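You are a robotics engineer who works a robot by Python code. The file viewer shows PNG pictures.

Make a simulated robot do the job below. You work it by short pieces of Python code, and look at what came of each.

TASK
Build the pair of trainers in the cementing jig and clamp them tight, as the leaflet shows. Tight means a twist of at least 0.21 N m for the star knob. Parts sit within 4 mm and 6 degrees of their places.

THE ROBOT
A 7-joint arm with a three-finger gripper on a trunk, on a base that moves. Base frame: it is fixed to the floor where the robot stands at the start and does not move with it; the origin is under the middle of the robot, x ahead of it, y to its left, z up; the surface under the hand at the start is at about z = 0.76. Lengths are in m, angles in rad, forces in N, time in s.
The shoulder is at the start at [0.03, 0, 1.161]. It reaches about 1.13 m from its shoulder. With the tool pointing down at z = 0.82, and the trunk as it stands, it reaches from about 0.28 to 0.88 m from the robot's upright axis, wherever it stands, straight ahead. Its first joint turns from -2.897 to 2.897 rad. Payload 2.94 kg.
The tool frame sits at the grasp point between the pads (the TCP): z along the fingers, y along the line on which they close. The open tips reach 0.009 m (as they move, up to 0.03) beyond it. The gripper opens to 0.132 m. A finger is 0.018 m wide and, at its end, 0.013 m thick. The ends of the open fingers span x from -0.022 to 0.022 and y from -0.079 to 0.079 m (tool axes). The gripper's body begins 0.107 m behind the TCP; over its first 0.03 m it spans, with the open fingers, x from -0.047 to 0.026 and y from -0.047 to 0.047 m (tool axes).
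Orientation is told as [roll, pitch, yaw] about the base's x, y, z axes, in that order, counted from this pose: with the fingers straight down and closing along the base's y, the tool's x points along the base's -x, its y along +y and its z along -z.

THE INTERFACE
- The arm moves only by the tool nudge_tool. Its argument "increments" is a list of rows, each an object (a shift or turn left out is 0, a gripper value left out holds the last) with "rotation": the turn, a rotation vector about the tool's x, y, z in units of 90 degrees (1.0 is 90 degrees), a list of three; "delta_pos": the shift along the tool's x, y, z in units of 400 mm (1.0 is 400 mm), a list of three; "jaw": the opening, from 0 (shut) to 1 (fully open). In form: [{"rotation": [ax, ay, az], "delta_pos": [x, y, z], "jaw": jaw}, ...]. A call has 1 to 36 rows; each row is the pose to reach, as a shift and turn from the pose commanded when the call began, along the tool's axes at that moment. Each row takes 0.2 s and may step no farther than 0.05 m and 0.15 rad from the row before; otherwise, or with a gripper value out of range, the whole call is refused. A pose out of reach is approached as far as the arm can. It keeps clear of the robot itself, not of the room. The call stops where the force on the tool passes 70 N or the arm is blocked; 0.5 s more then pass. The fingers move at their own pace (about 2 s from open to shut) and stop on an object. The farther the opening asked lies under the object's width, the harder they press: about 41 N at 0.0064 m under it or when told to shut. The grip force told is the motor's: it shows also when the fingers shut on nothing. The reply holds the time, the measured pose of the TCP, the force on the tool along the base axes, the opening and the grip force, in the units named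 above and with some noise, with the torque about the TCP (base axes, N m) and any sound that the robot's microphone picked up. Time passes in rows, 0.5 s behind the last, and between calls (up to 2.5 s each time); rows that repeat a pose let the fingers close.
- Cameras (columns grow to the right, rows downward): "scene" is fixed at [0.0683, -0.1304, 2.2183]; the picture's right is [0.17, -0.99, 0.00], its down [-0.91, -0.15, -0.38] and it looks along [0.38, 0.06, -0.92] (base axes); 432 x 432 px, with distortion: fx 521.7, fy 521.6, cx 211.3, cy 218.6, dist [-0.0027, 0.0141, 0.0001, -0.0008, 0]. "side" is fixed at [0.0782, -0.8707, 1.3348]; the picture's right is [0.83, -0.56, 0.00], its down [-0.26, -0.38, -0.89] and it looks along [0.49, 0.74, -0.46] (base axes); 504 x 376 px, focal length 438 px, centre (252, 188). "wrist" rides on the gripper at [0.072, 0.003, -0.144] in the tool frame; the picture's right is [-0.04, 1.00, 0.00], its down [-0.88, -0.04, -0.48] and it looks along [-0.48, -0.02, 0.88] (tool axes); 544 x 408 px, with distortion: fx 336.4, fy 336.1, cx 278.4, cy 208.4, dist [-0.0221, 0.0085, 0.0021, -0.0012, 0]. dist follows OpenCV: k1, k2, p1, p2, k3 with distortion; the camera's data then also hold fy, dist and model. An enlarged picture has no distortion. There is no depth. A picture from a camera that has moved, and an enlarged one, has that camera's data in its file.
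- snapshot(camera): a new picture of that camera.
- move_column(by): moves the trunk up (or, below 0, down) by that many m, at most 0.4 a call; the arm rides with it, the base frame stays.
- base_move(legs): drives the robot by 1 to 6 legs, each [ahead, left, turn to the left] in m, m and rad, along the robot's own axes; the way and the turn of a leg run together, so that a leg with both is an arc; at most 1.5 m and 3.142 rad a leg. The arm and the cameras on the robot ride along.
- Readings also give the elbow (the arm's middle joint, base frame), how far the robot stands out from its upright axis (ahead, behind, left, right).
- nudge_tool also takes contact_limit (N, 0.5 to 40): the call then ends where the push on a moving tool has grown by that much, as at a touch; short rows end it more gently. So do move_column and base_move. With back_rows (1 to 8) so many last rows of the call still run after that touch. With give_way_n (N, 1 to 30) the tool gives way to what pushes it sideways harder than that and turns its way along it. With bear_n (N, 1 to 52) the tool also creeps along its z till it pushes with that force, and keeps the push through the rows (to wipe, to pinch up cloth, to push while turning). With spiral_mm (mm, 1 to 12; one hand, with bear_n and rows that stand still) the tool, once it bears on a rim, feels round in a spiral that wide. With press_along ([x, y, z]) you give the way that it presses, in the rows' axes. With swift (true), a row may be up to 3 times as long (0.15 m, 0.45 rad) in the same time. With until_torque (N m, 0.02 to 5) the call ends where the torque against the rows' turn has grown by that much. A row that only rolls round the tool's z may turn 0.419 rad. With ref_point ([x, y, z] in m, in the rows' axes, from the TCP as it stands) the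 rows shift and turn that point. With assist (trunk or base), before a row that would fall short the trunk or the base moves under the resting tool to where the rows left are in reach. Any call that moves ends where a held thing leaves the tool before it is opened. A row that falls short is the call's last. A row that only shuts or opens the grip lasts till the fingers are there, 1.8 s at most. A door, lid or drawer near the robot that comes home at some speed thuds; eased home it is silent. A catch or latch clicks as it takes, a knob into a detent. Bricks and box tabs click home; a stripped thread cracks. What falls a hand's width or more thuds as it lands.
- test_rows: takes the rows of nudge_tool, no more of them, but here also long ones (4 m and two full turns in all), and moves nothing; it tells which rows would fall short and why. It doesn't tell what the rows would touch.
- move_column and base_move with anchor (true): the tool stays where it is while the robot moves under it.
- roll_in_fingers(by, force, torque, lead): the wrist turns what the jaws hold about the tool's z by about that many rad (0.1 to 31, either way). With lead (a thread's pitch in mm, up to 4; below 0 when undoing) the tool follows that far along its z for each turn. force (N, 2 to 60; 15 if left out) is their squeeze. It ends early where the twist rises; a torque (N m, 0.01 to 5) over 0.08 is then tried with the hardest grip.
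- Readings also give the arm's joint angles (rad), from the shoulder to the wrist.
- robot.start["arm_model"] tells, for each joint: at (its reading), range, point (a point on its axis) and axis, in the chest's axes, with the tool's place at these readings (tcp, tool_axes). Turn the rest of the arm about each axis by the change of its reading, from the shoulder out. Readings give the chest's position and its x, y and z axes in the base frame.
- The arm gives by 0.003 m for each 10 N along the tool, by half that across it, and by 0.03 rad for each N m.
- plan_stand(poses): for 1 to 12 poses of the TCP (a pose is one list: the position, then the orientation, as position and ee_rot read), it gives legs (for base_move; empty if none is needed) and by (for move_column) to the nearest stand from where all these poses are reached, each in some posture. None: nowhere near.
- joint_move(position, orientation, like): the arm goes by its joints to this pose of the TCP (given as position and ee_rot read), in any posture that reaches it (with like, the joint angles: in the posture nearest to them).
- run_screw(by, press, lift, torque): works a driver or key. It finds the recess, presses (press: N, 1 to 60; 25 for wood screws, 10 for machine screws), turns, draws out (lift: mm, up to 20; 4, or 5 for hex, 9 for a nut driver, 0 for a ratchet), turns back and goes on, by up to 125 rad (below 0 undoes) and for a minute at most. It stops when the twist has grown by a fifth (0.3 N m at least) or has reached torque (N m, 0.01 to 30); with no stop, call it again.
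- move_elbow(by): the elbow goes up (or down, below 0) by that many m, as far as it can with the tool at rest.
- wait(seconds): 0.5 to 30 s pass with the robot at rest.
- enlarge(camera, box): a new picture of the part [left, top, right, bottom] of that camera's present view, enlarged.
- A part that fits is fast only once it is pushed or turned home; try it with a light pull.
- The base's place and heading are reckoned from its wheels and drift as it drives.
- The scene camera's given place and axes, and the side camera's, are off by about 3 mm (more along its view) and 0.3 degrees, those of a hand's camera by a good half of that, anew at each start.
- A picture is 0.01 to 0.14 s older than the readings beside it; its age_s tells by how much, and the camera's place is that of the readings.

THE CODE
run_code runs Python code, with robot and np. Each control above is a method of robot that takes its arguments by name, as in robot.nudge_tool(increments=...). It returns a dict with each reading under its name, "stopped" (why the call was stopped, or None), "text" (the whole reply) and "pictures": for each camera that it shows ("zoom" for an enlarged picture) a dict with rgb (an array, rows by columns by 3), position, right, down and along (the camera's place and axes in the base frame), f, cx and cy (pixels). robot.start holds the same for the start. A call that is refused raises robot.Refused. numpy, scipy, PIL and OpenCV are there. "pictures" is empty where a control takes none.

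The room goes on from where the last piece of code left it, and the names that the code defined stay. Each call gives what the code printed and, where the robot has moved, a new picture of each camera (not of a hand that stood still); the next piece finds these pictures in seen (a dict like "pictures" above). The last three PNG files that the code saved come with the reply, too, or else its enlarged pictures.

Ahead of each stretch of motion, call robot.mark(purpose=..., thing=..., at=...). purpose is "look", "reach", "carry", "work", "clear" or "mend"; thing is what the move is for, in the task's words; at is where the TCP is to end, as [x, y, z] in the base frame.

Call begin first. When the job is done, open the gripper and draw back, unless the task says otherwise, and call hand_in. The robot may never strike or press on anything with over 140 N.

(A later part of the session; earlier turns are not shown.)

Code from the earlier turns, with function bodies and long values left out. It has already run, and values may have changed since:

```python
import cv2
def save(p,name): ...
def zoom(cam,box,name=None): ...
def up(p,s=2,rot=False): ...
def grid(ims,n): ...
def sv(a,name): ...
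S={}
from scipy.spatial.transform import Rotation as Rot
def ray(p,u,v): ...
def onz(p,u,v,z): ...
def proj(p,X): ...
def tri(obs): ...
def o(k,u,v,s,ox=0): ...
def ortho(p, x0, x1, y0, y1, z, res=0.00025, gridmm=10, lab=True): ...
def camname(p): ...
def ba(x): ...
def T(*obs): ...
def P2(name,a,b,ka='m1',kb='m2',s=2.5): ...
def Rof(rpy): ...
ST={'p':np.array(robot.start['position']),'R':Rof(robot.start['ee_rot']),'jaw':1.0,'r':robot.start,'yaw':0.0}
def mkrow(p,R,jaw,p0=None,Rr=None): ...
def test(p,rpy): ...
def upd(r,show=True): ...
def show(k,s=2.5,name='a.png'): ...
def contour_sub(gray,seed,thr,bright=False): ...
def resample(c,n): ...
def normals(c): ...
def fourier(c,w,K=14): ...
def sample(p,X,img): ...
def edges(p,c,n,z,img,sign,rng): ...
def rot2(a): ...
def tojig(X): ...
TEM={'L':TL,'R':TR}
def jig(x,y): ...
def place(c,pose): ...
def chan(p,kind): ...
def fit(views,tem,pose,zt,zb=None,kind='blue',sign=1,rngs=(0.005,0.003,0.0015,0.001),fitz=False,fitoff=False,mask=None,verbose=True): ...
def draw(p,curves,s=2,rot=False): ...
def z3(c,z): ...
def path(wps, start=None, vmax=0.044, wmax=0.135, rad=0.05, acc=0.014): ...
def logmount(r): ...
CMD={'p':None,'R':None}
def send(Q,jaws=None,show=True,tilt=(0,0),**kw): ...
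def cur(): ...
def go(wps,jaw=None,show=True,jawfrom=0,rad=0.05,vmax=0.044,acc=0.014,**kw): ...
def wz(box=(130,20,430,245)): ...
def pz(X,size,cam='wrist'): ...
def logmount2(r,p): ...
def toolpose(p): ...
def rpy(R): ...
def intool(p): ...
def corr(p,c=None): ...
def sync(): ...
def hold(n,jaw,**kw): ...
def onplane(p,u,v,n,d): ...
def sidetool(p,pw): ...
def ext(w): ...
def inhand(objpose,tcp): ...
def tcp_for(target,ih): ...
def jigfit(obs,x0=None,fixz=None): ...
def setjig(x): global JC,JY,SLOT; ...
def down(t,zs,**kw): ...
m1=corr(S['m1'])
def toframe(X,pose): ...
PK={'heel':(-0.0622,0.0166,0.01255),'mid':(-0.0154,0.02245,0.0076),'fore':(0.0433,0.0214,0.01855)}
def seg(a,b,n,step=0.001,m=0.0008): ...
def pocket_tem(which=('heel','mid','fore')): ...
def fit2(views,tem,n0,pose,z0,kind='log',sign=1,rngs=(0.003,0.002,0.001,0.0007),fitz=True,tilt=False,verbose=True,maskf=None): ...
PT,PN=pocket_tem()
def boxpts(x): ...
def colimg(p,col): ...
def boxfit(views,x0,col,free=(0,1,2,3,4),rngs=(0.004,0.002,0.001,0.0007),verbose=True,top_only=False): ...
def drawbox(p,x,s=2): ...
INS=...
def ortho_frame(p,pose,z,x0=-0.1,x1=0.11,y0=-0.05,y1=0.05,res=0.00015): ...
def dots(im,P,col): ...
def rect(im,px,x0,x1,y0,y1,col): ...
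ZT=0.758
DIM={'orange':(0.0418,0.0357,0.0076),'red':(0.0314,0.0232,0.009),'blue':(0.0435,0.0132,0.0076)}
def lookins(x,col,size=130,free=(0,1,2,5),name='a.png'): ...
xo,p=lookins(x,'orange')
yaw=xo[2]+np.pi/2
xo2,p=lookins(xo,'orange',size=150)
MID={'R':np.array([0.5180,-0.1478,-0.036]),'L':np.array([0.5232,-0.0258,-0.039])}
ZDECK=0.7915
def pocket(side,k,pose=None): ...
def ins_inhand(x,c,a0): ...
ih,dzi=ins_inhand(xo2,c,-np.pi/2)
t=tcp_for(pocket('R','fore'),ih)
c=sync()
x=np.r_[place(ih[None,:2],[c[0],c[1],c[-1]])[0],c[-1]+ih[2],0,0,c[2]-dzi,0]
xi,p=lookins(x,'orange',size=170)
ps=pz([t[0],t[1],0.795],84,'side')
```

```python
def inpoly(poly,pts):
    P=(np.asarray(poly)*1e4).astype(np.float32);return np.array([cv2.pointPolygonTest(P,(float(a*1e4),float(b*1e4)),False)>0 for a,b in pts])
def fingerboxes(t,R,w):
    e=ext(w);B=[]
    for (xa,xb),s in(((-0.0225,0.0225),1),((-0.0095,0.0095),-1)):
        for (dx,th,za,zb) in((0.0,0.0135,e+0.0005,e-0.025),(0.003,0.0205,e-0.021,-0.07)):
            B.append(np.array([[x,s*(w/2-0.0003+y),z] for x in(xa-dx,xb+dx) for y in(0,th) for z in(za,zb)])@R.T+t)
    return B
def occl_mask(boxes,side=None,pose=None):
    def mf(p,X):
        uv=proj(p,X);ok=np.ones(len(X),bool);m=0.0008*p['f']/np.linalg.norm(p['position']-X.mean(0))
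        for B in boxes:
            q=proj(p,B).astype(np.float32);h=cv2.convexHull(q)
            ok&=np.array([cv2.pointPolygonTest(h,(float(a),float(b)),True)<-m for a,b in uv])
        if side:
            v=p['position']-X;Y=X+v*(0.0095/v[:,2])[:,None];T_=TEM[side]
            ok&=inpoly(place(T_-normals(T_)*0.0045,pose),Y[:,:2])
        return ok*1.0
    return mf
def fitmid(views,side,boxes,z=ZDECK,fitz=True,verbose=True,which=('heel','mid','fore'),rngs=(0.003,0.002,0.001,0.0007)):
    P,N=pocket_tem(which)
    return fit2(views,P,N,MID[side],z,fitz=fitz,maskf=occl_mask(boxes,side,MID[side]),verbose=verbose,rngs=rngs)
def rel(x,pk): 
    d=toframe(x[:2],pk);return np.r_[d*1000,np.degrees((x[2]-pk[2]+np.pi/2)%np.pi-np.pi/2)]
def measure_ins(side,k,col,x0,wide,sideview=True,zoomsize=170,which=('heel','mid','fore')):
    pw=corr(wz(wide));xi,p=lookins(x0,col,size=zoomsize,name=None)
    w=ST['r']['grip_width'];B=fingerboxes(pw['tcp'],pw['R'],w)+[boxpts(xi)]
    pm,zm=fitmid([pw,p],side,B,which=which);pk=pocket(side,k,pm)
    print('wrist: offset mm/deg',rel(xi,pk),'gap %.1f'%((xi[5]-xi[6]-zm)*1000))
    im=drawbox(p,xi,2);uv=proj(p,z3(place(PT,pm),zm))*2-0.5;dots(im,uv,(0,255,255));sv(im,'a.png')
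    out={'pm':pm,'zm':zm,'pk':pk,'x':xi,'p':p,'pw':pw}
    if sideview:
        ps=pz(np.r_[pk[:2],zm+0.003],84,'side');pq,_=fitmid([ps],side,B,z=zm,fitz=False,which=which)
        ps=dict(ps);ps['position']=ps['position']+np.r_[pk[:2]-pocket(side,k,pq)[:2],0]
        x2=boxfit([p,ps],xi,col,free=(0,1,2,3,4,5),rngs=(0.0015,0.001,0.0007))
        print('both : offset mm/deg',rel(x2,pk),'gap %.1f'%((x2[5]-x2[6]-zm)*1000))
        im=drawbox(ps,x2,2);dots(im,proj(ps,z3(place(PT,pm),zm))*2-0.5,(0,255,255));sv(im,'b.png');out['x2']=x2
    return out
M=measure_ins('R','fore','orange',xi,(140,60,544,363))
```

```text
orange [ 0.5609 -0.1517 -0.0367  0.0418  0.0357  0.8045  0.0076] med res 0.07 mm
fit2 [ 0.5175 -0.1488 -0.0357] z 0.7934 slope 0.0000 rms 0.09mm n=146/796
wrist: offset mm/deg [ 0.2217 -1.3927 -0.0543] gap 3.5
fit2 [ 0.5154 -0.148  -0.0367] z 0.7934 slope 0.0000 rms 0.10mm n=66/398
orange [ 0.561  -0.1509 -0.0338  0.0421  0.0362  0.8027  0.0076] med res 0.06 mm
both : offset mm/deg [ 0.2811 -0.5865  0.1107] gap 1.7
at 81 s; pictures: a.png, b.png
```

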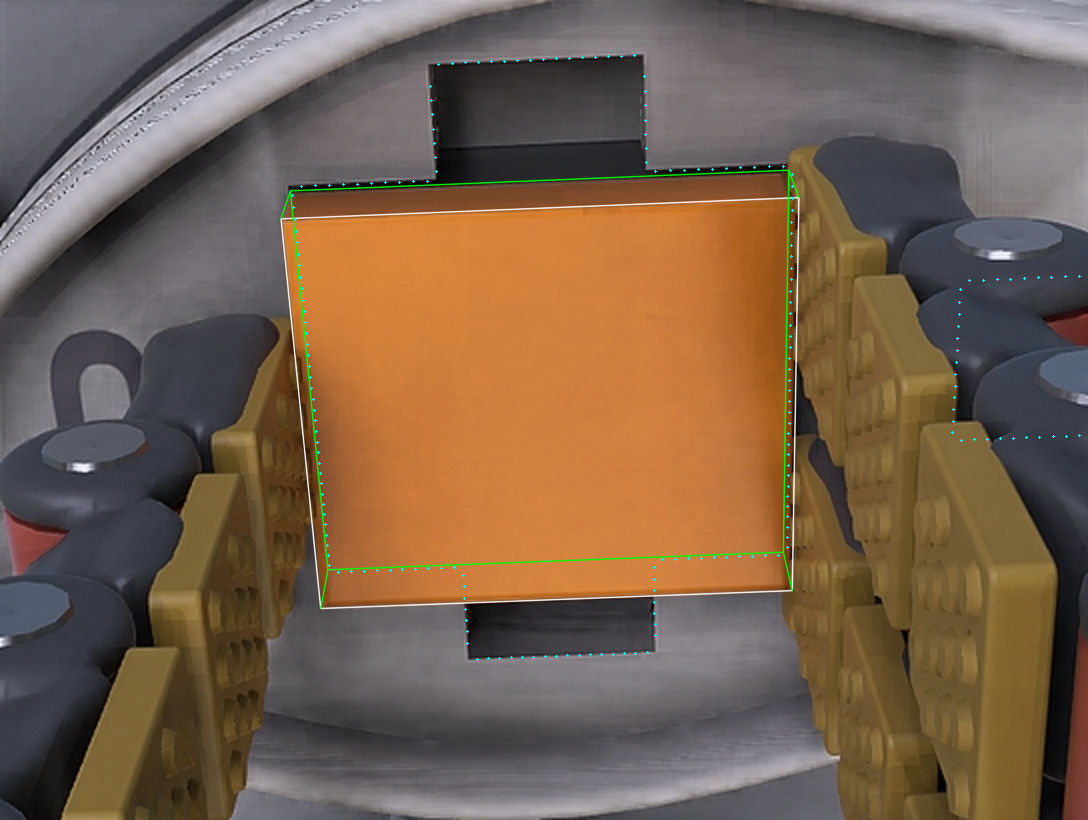

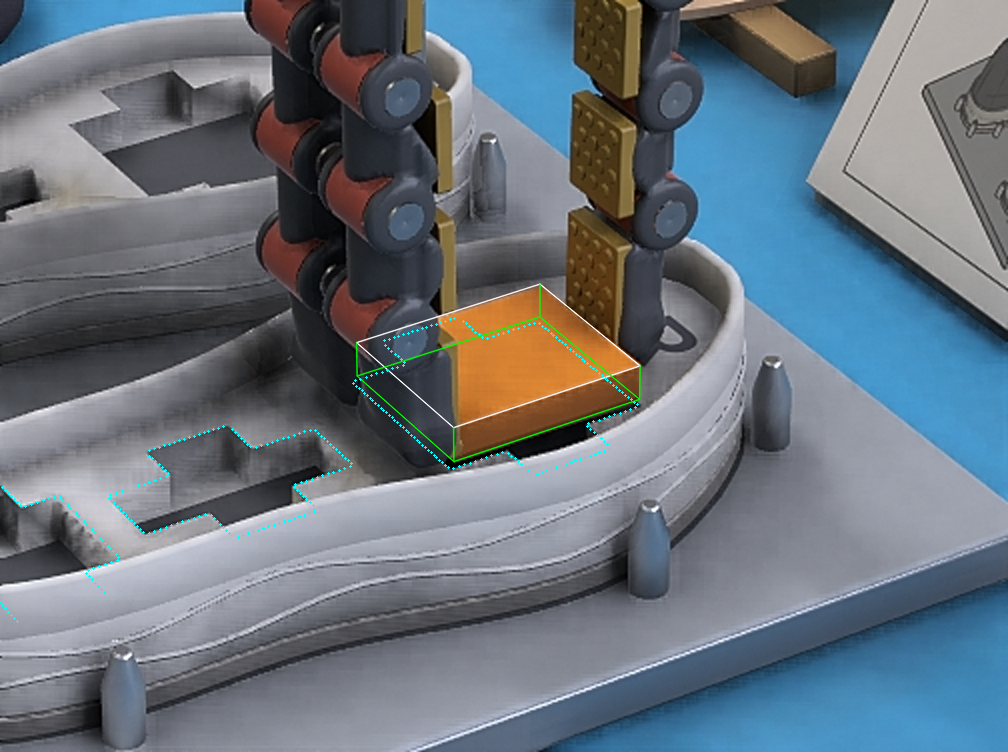

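```python
DIM['orange']=(0.0421,0.0361,0.0076)
def relrows(D,jaws=None,show=True,**kw):
    # D rows: dx,dy,dz,dyaw in the base frame, from the present commanded pose
    sync();p0=CMD['p'];Rr=CMD['R'];rows=[]
    for i,d in enumerate(D):
        j=None if jaws is None else (jaws[i] if hasattr(jaws,'__len__') else jaws)
        rows.append(mkrow(p0+np.array(d[:3]),Rot.from_rotvec([0,0,d[3]]).as_matrix()@Rr,None if j is None else j/0.132,p0,Rr))
    r=robot.nudge_tool(increments=rows,**kw);upd(r,show);return r
def seat(dxy,dyaw,depth,limit=4,first=0.0006,step=0.0012):
    zs=list(np.arange(first,depth,step))+[depth]
    return relrows([[dxy[0],dxy[1],-z,dyaw] for z in zs],contact_limit=limit)
d=M['pk'][:2]-M['x2'][:2];print(d)
r=seat(d,0,0.0062)
c=sync();print(c)
x=M['x2'].copy();x[:2]+=d;x[5]=c[2]-0.026
M=measure_ins('R','fore','orange',x,(140,60,544,363))
```

```text
[-0.0003  0.0006]
t 82.5 stop stopped in row 6: the force on the tool changed by as much as was asked; the commanded pose now lies on the row's line, as far along as the tool got p [0.5622, -0.1473, 0.8254] rot [0.003, -0.001, 1.535] F [-0.4, 0.5, 0.3] T [0.03, -0.02, 0.04] w 0.0419 ff 26.6
    ["joints allow a turn about the tool's z of: [4.712, -1.222]", "stopped in row 6: the force on the tool changed by as much as was asked; the commanded pose now lies on the row's line, as far along as the tool got"]
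[ 0.561  -0.1476  0.824   0.0033  0.0023  1.5343]
orange [ 0.561  -0.1485 -0.0364  0.0421  0.0361  0.7983  0.0076] med res 0.06 mm
fit2 [ 0.5178 -0.1472 -0.0359] z 0.7925 slope 0.0000 rms 0.09mm n=143/796
wrist: offset mm/deg [-0.159   0.2633 -0.0282] gap -1.8
fit2 [ 0.5158 -0.1469 -0.0367] z 0.7925 slope 0.0000 rms 0.10mm n=64/398
orange [ 0.561  -0.1491 -0.0368  0.0416  0.0357  0.7998  0.0076] med res 0.07 mm
both : offset mm/deg [-0.1225 -0.3465 -0.0522] gap -0.4
at 82 s; pictures: scene, wrist, side, a.png, b.png
```

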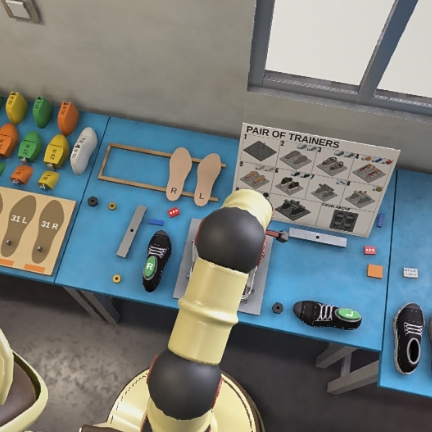

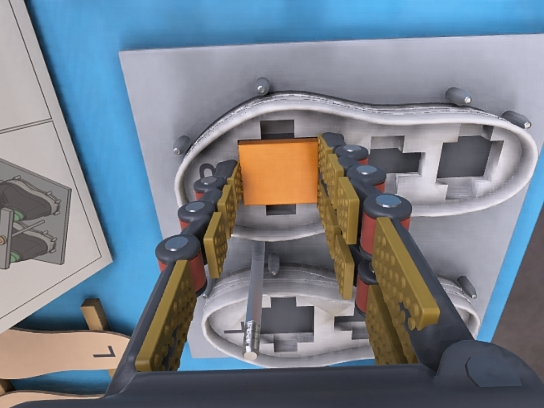

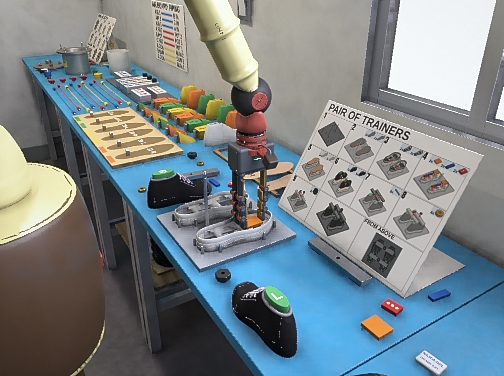

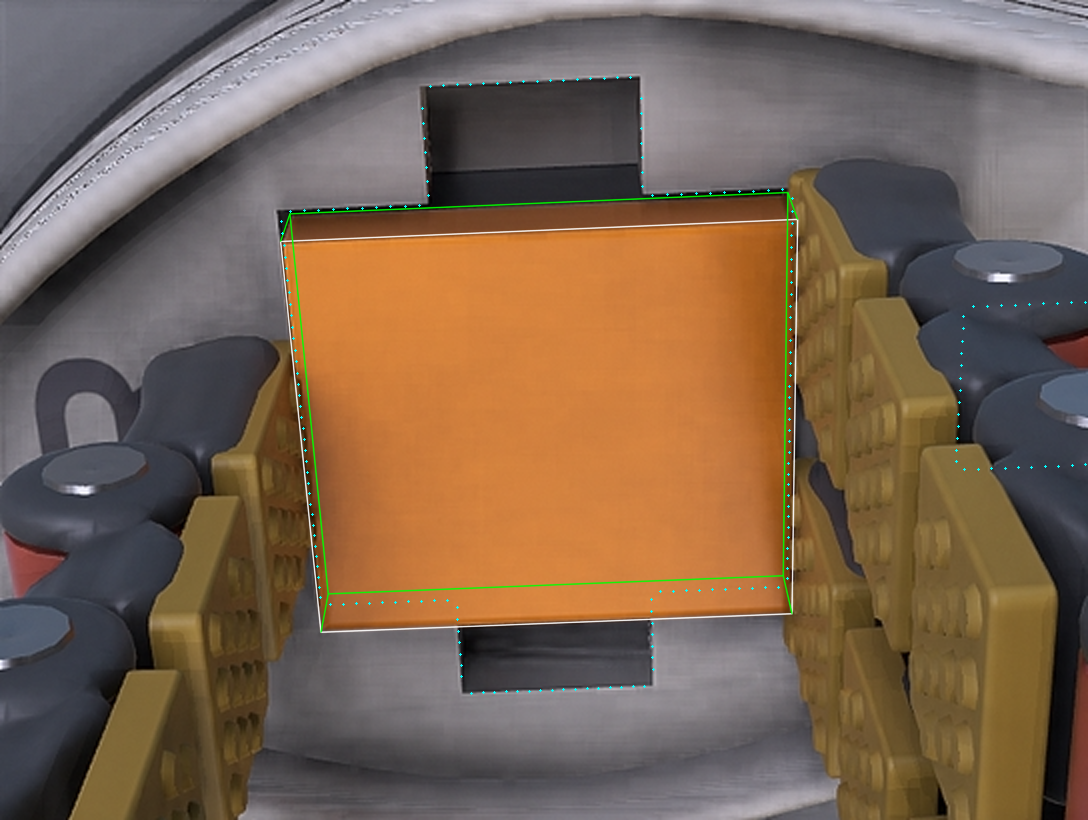

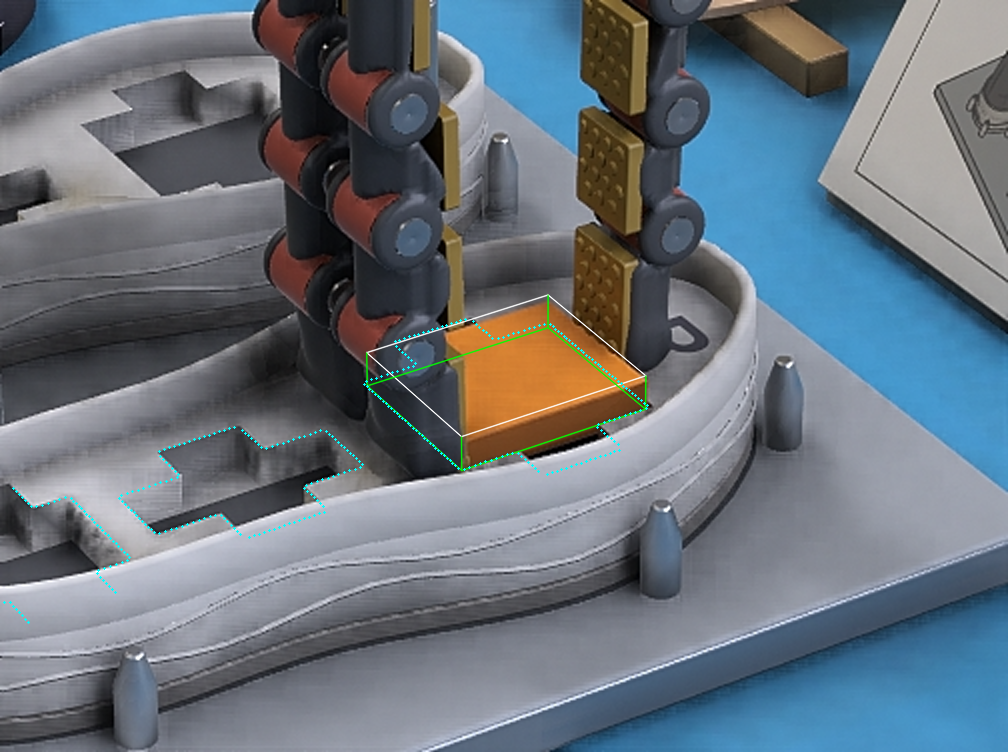

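```python
robot.mark(purpose='clear',thing='orange pad',at=[c[0],c[1],0.87])
r=relrows([[0,0,0,0]]*2,0.047)
S['i2']=corr(wz((190,100,370,235)));show('i2',2,'a.png');ps=pz([c[0],c[1],0.795],84,'side');sv(up(ps,2),'b.png')
```

```text
t 83.4 stop None p [0.562, -0.1472, 0.8252] rot [0.003, -0.001, 1.535] F [0.6, -0.2, 1.4] T [0.0, -0.02, 0.01] w 0.0469 ff 0.0
    ['mean force: [-0.33, -0.02, 1.17]', "joints allow a turn about the tool's z of: [4.712, -1.222]"]
at 83 s; pictures: scene, wrist, side, a.png, b.png
```

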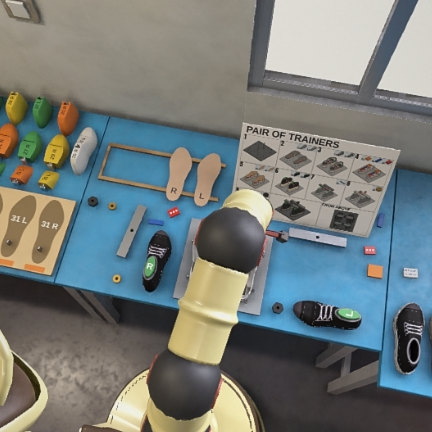

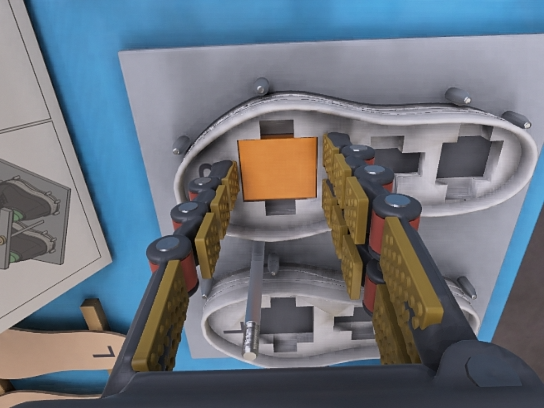

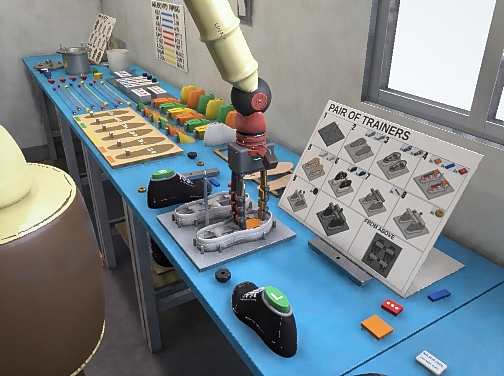

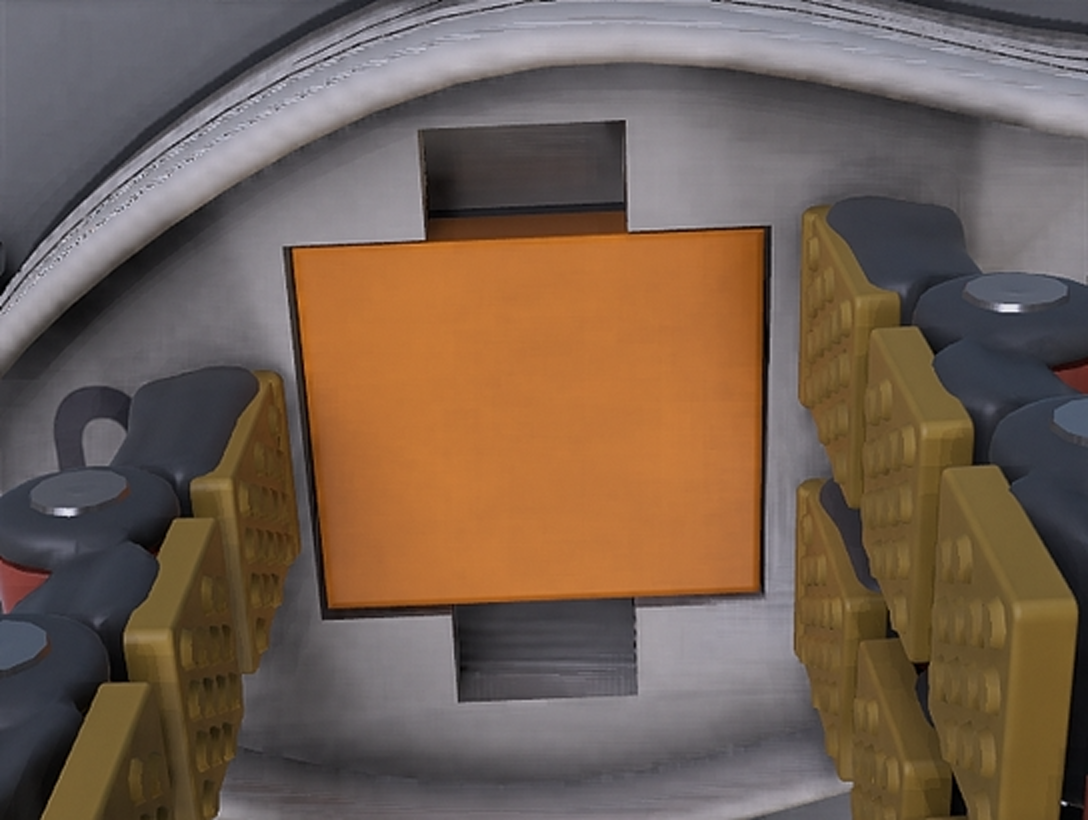

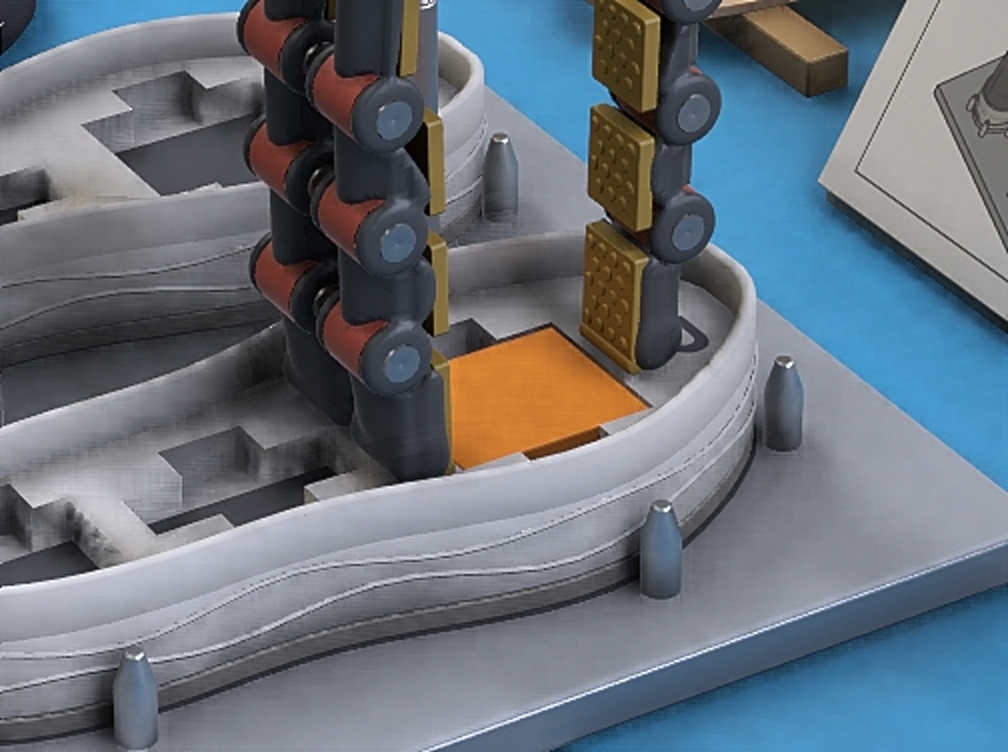

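```python
MID['R']=np.array([0.5177,-0.1478,-0.036]);ZDECK=0.7925
def pick_ins(key,along,yaw0,via,openw,thing,zg=0.7915,squeeze=0.005,jawfrom=5):
    col,x=INS[key];x=x.copy();x[1]-=0.001;x[5]=ZT+DIM[col][2]
    a=x[2]+(np.pi/2 if along else 0);yaw=yaw0+((a-yaw0+np.pi/2)%np.pi-np.pi/2)
    robot.mark(purpose='reach',thing=thing,at=[x[0],x[1],zg])
    go(via(x,yaw)+[(x[0],x[1],0.812,yaw)],rad=0.04,jaw=openw+0.002,jawfrom=jawfrom)
    c=sync();xo,p=lookins(x,col,name=None);print(c)
    return xo,yaw+((xo[2]-x[2]+np.pi/2)%np.pi-np.pi/2)
def grip_ins(xo,yaw,col,w,ztop_tool=0.0255,squeeze=0.005,dxy=(0,0)):
    go([(xo[0]+dxy[0],xo[1]+dxy[1],xo[5]+ztop_tool,yaw)],show=False)
    send(np.array([cur()]*3),w-squeeze)
    c=sync();print(c);x,p=lookins(xo,col,size=150);print('top in tool',c[2]-x[5]);return x,c
c=sync()
xo,yaw=pick_ins('o2',True,0,lambda x,yaw:[(c[0],c[1],0.875,c[-1]),(x[0],x[1],0.875,yaw)],0.049,'orange pad')
xo2,c=grip_ins(xo,yaw,'orange',0.042,ztop_tool=0.0252)
```

```text
t 87.9 stop None p [0.5794, -0.5192, 0.812] rot [-0.002, -0.001, -0.016] F [0.1, 0.4, -0.5] T [0.01, 0.02, 0.01] w 0.0512 ff 0.0
    ["joints allow a turn about the tool's z of: [3.665, -2.269]"]
orange [ 0.5781 -0.5181 -1.5855  0.0421  0.0361  0.7663  0.0076] med res 0.02 mm
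[ 0.5787 -0.5176  0.8121 -0.0008 -0.0003 -0.0165]
t 90.1 stop None p [0.5791, -0.5202, 0.7933] rot [0.0, 0.001, -0.016] F [-0.4, 0.2, 0.4] T [-0.01, -0.01, 0.02] w 0.0415 ff 23.6
    ['mean force: [0.14, -0.03, 0.03]', "joints allow a turn about the tool's z of: [3.665, -2.269]"]
[ 0.5788 -0.5196  0.7926  0.0017  0.0027 -0.0154]
orange [ 0.5786 -0.5197 -1.5828  0.0421  0.0361  0.7669  0.0076] med res 0.03 mm
top in tool 0.0257109980500273
at 90 s; pictures: scene, wrist, side, a.png
```

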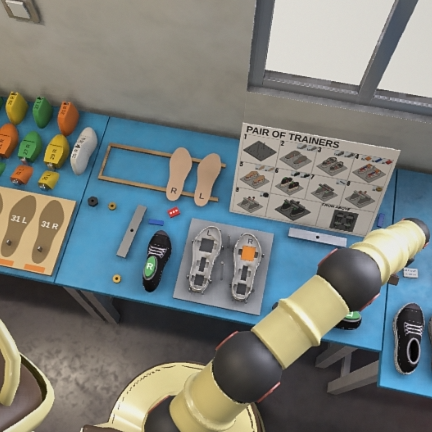

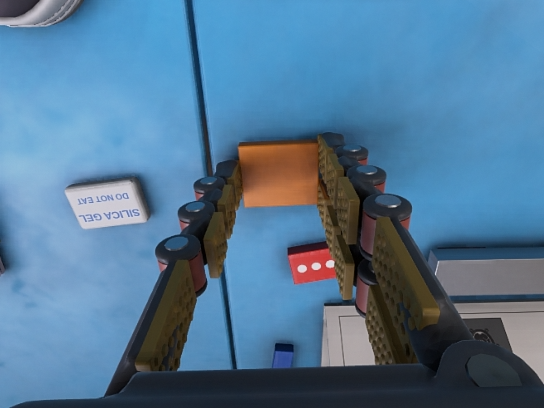

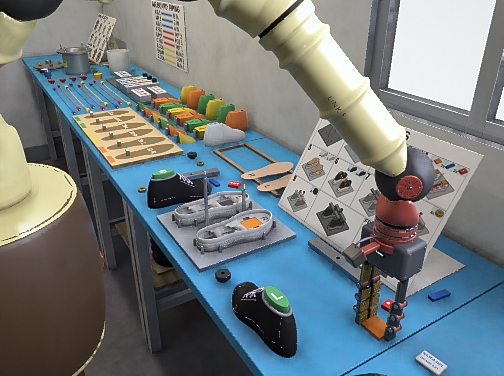

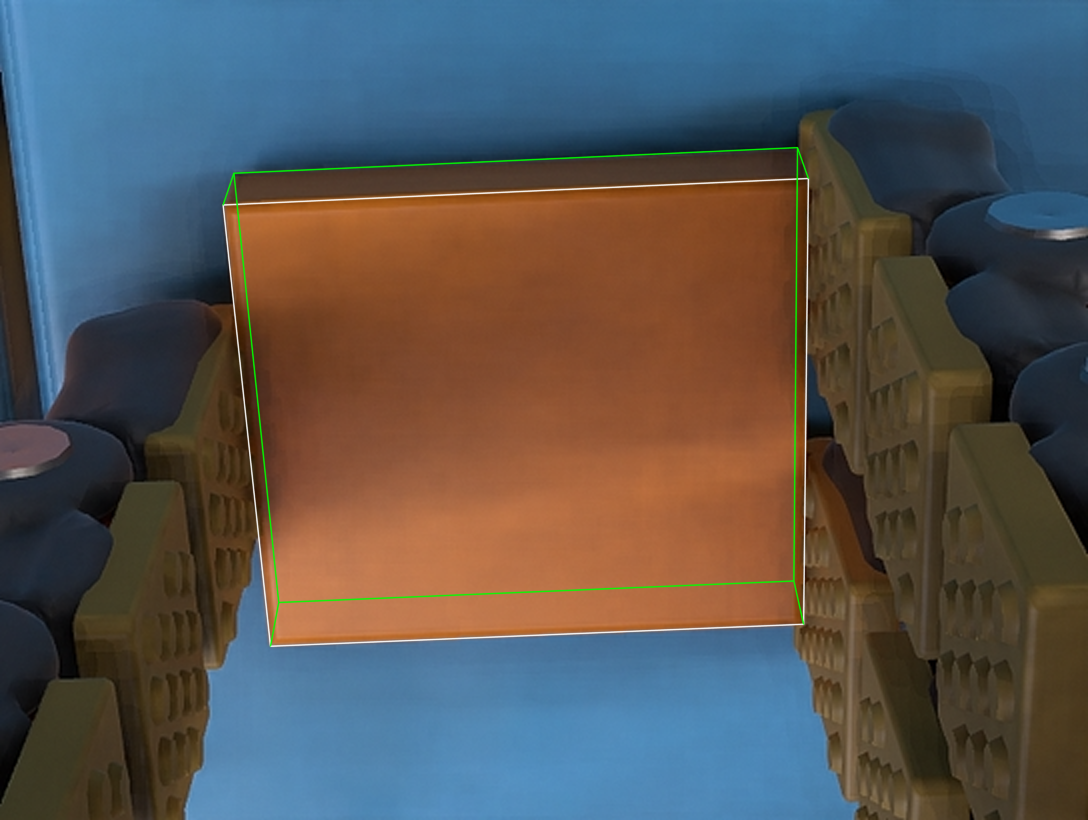

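```python
def predict(ih,dzi,c): return np.r_[place(ih[None,:2],[c[0],c[1],c[-1]])[0],c[-1]+ih[2],0,0,c[2]-dzi,0]
ih,dzi=ins_inhand(xo2,c,-np.pi/2);t=tcp_for(pocket('L','fore'),ih);print(ih,dzi,t)
robot.mark(purpose='carry',thing='orange pad',at=[t[0],t[1],0.824])
r=go([(c[0],c[1],0.87,c[-1]),(0.57,-0.2,0.925,1.2),(t[0],t[1],0.925,t[2]),(t[0],t[1],0.8305,t[2])],rad=[0.05,0.08,0.028])
c=sync();print(c)
M=measure_ins('L','fore','orange',predict(ih,dzi,c),(140,60,544,363))
```

```text
[-0.0001 -0.0001 -1.5674] 0.0257109980500273 [ 0.5663 -0.0274  1.5284]
t 95.0 stop None p [0.5665, -0.028, 0.8304] rot [-0.005, 0.004, 1.53] F [-0.2, 0.3, -0.6] T [0.04, 0.02, -0.04] w 0.0415 ff 23.9
    ["joints allow a turn about the tool's z of: [4.363, -1.396]"]
[ 0.5646 -0.0266  0.8291 -0.0052  0.0041  1.5306]
orange [ 0.5649 -0.0273 -0.0334  0.0421  0.0361  0.8045  0.0076] med res 0.07 mm
fit2 [ 0.5229 -0.0253 -0.0362] z 0.7925 slope 0.0000 rms 0.10mm n=170/796
wrist: offset mm/deg [-1.2522 -0.4672  0.1585] gap 4.4
fit2 [ 0.521  -0.0257 -0.0356] z 0.7925 slope 0.0000 rms 0.10mm n=55/398
orange [ 0.5649 -0.0275 -0.0331  0.042   0.0362  0.8049  0.0076] med res 0.07 mm
both : offset mm/deg [-1.2315 -0.5927  0.1788] gap 4.8
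at 95 s; pictures: scene, wrist, side, a.png, b.png
```

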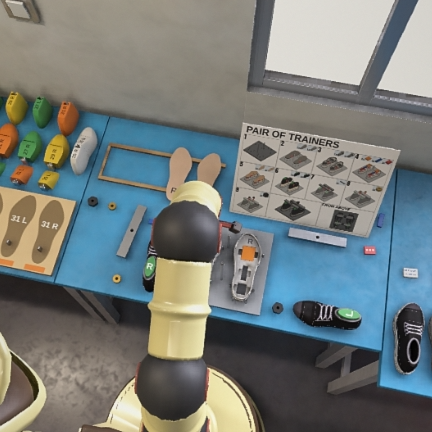

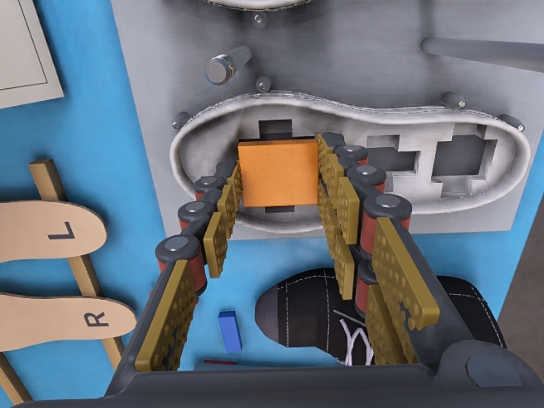

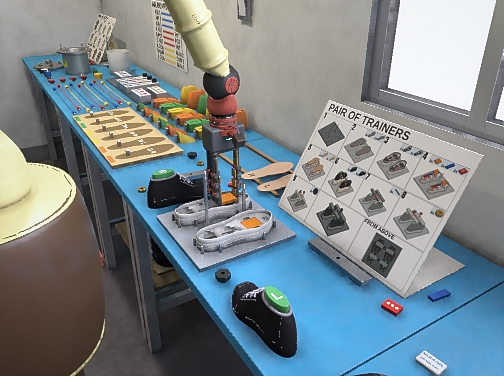

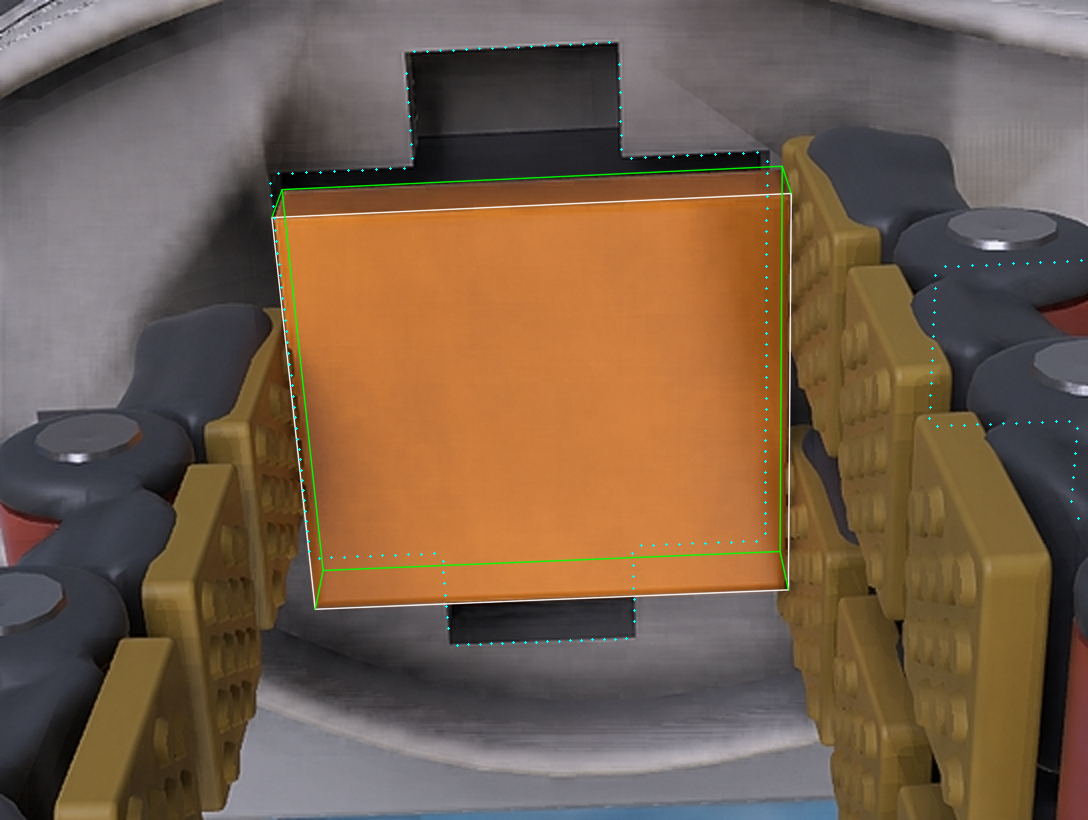

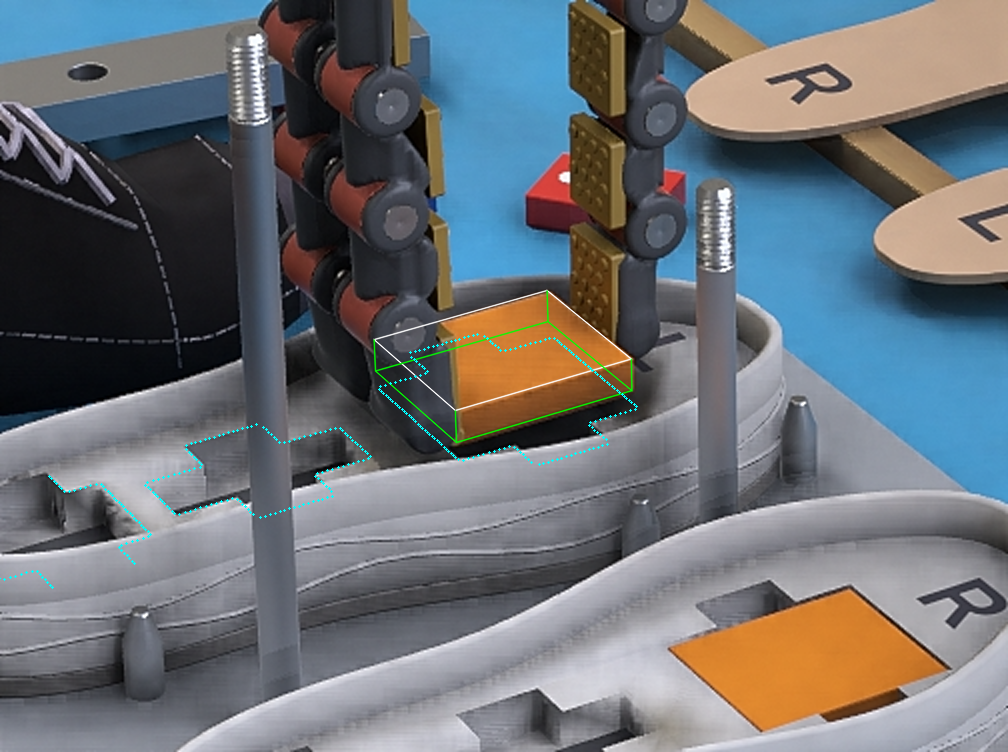

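```python
d=M['pk'][:2]-(M['x2'][:2]+M['x'][:2])/2;print(d)
r=seat(d,-0.002,0.0085)
c=sync();print(c)
M=measure_ins('L','fore','orange',predict(ih,dzi,c),(140,60,544,363),sideview=False)
ps=pz([c[0],c[1],0.795],84,'side');sv(up(ps,2),'b.png')
```

```text
[0.0013 0.0005]
t 97.1 stop stopped in row 8: the force on the tool changed by as much as was asked; the commanded pose now lies on the row's line, as far along as the tool got p [0.5666, -0.0281, 0.8248] rot [-0.005, 0.004, 1.532] F [-0.7, -0.7, 0.4] T [-0.03, 0.0, -0.03] w 0.0415 ff 23.0
    ["joints allow a turn about the tool's z of: [4.363, -1.396]", "stopped in row 8: the force on the tool changed by as much as was asked; the commanded pose now lies on the row's line, as far along as the tool got"]
[ 0.5672 -0.0268  0.8242 -0.0045  0.0067  1.5303]
orange [ 0.5675 -0.0275 -0.0352  0.0421  0.0361  0.7996  0.0076] med res 0.08 mm
fit2 [ 0.5236 -0.0256 -0.0355] z 0.7930 slope 0.0000 rms 0.11mm n=139/796
wrist: offset mm/deg [ 0.5674 -0.3685  0.0199] gap -1.1
at 97 s; pictures: scene, wrist, side, a.png, b.png
```

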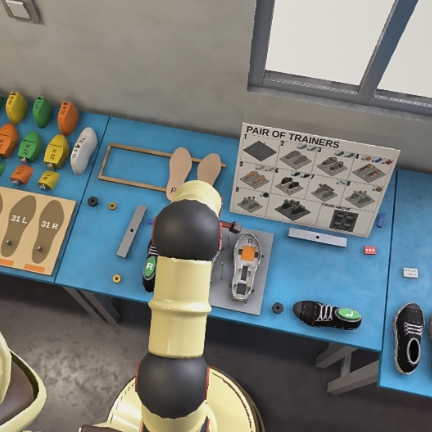

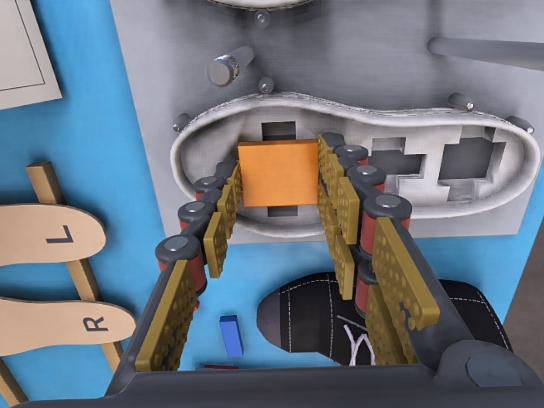

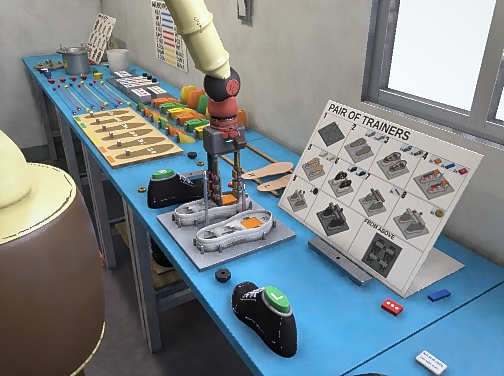

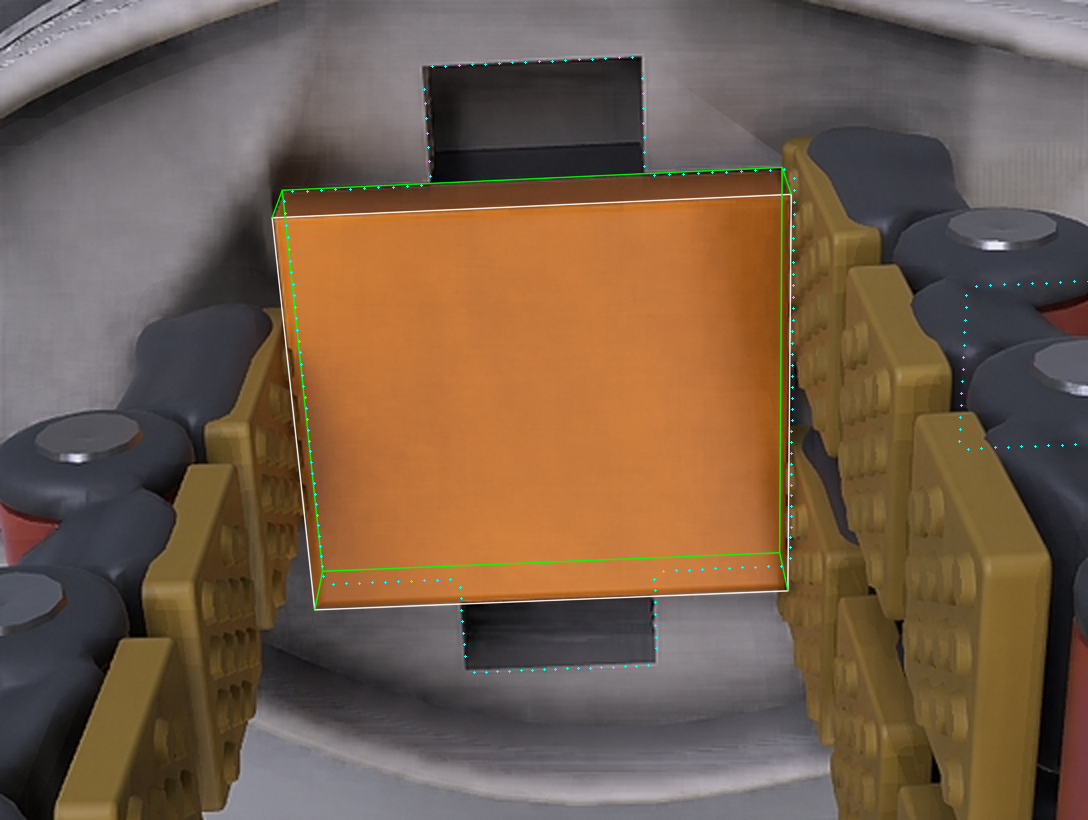

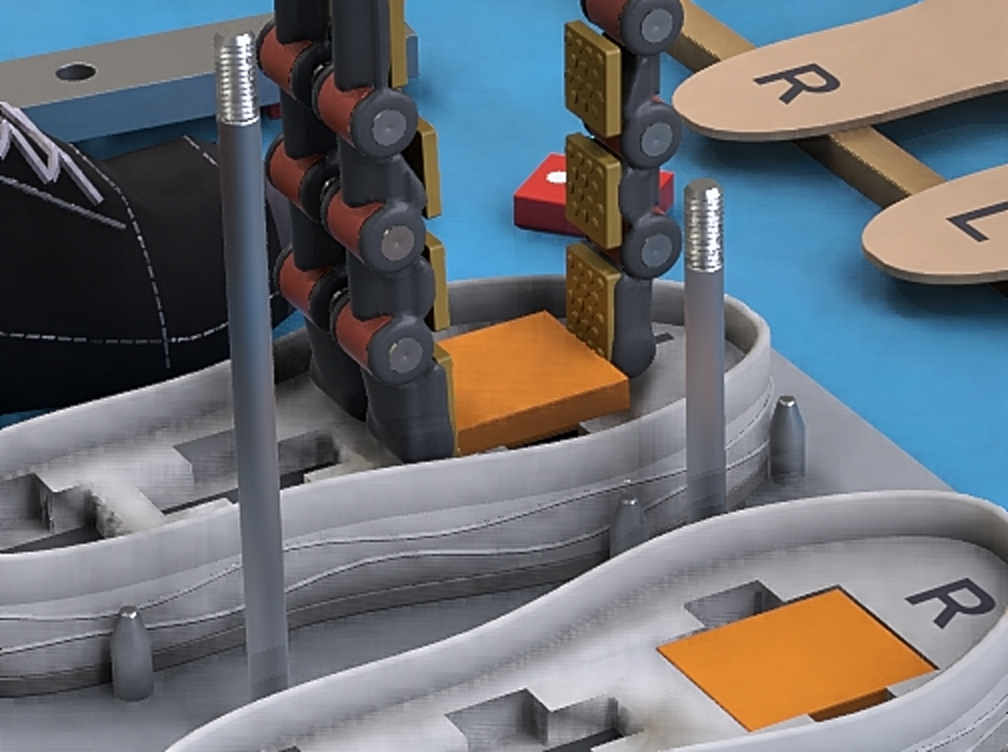

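```python
robot.mark(purpose='clear',thing='orange pad',at=[c[0],c[1],0.87])
r=relrows([[0,0,0,0]]*2,0.047)
S['i2']=corr(wz((190,100,370,235)));show('i2',2,'a.png')
```

```text
t 98.3 stop None p [0.5678, -0.0263, 0.824] rot [-0.005, 0.004, 1.532] F [0.8, 0.2, 0.8] T [0.02, 0.03, -0.04] w 0.0466 ff 0.0
    ['mean force: [0.12, -0.23, 0.96]', "joints allow a turn about the tool's z of: [4.363, -1.396]"]
at 98 s; pictures: scene, wrist, side, a.png
```

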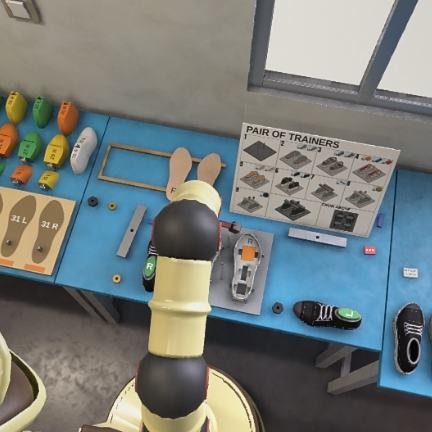

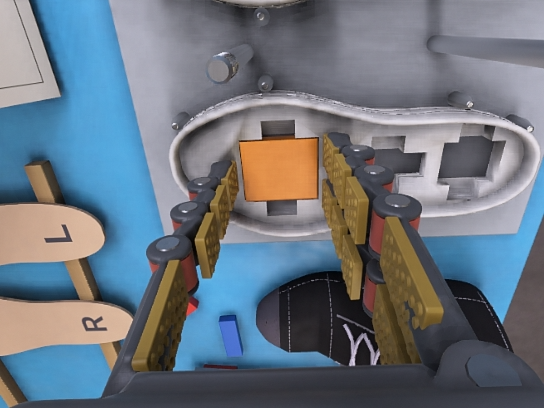

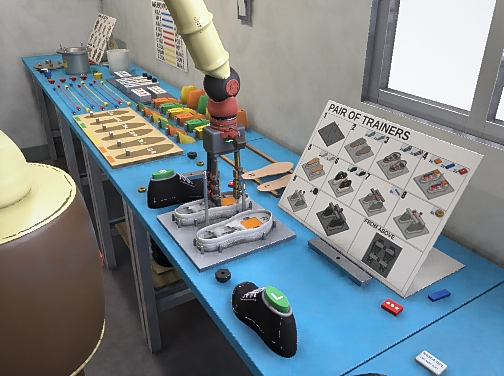

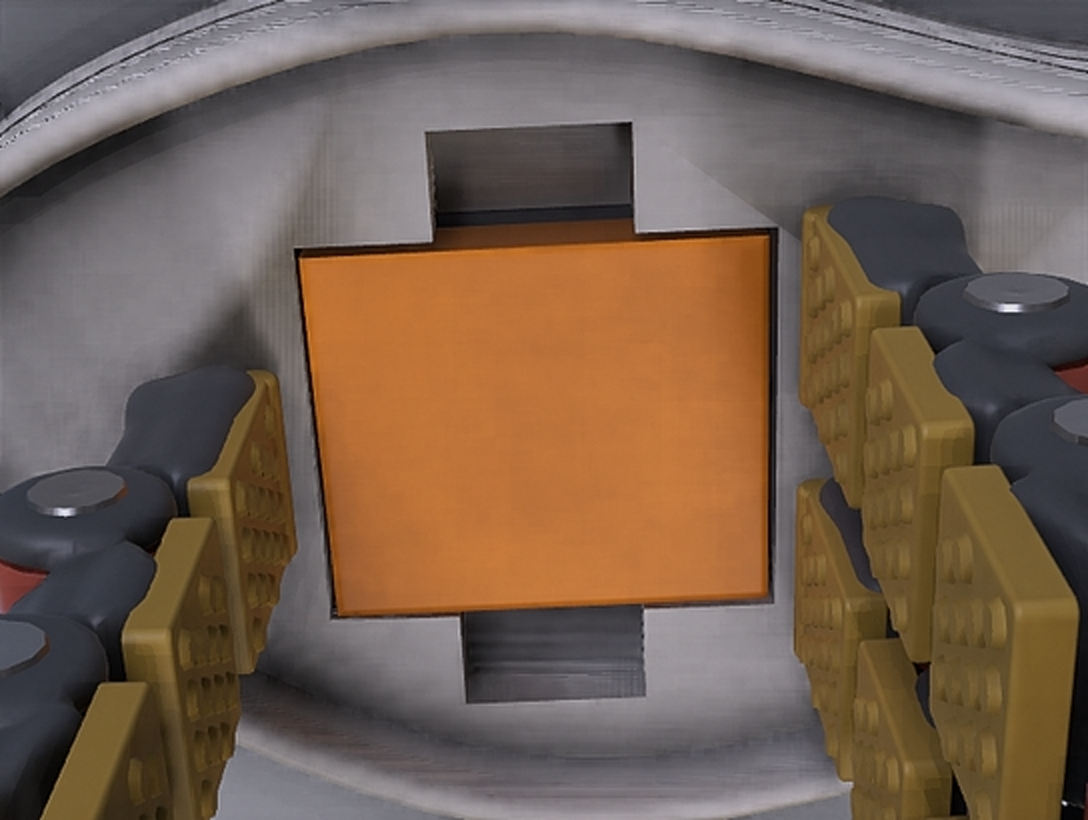

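```python
MID['L']=np.array([0.5231,-0.0256,-0.036])
DIM['blue']=(0.0438,0.0138,0.0076)
c=sync()
col,x=INS['b2'];x=x.copy();x[1]-=0.002;x[5]=0.7663;yaw=x[2]+np.pi
robot.mark(purpose='reach',thing='blue shank',at=[x[0],x[1]+0.004,0.79])
go([(c[0],c[1],0.875,c[-1]),(x[0]+0.002,x[1]+0.004,0.875,yaw),(x[0]+0.002,x[1]+0.004,0.822,yaw)],rad=0.035,jaw=0.021,jawfrom=3)
c=sync();print(c)
xo,p=lookins(x,'blue');boxfit([p],np.r_[xo[:5],0.7663,xo[6]],'blue',free=(0,1,2,3,4),rngs=(0.001,0.0007))
S['b2w']=corr(wz((130,60,430,285)));sv(ortho(S['b2w'],0.57,0.68,0.08,0.20,0.768,res=0.00015),'b.png')
```

```text
t 100.4 stop None p [0.6261, 0.1421, 0.8224] rot [-0.002, -0.005, 1.577] F [-1.1, -0.1, -0.2] T [0.01, -0.02, 0.0] w 0.0212 ff 0.0
    ["joints allow a turn about the tool's z of: [4.189, -1.745]"]
[ 0.6239  0.143   0.821  -0.0031 -0.0046  1.577 ]
blue [ 0.6224  0.1376 -1.5547  0.0438  0.0138  0.7651  0.0076] med res 0.11 mm
blue [ 0.6224  0.1372 -1.5637  0.0434  0.0141  0.7663  0.0076] med res 0.03 mm
at 100 s; pictures: scene, wrist, side, a.png, b.png
```

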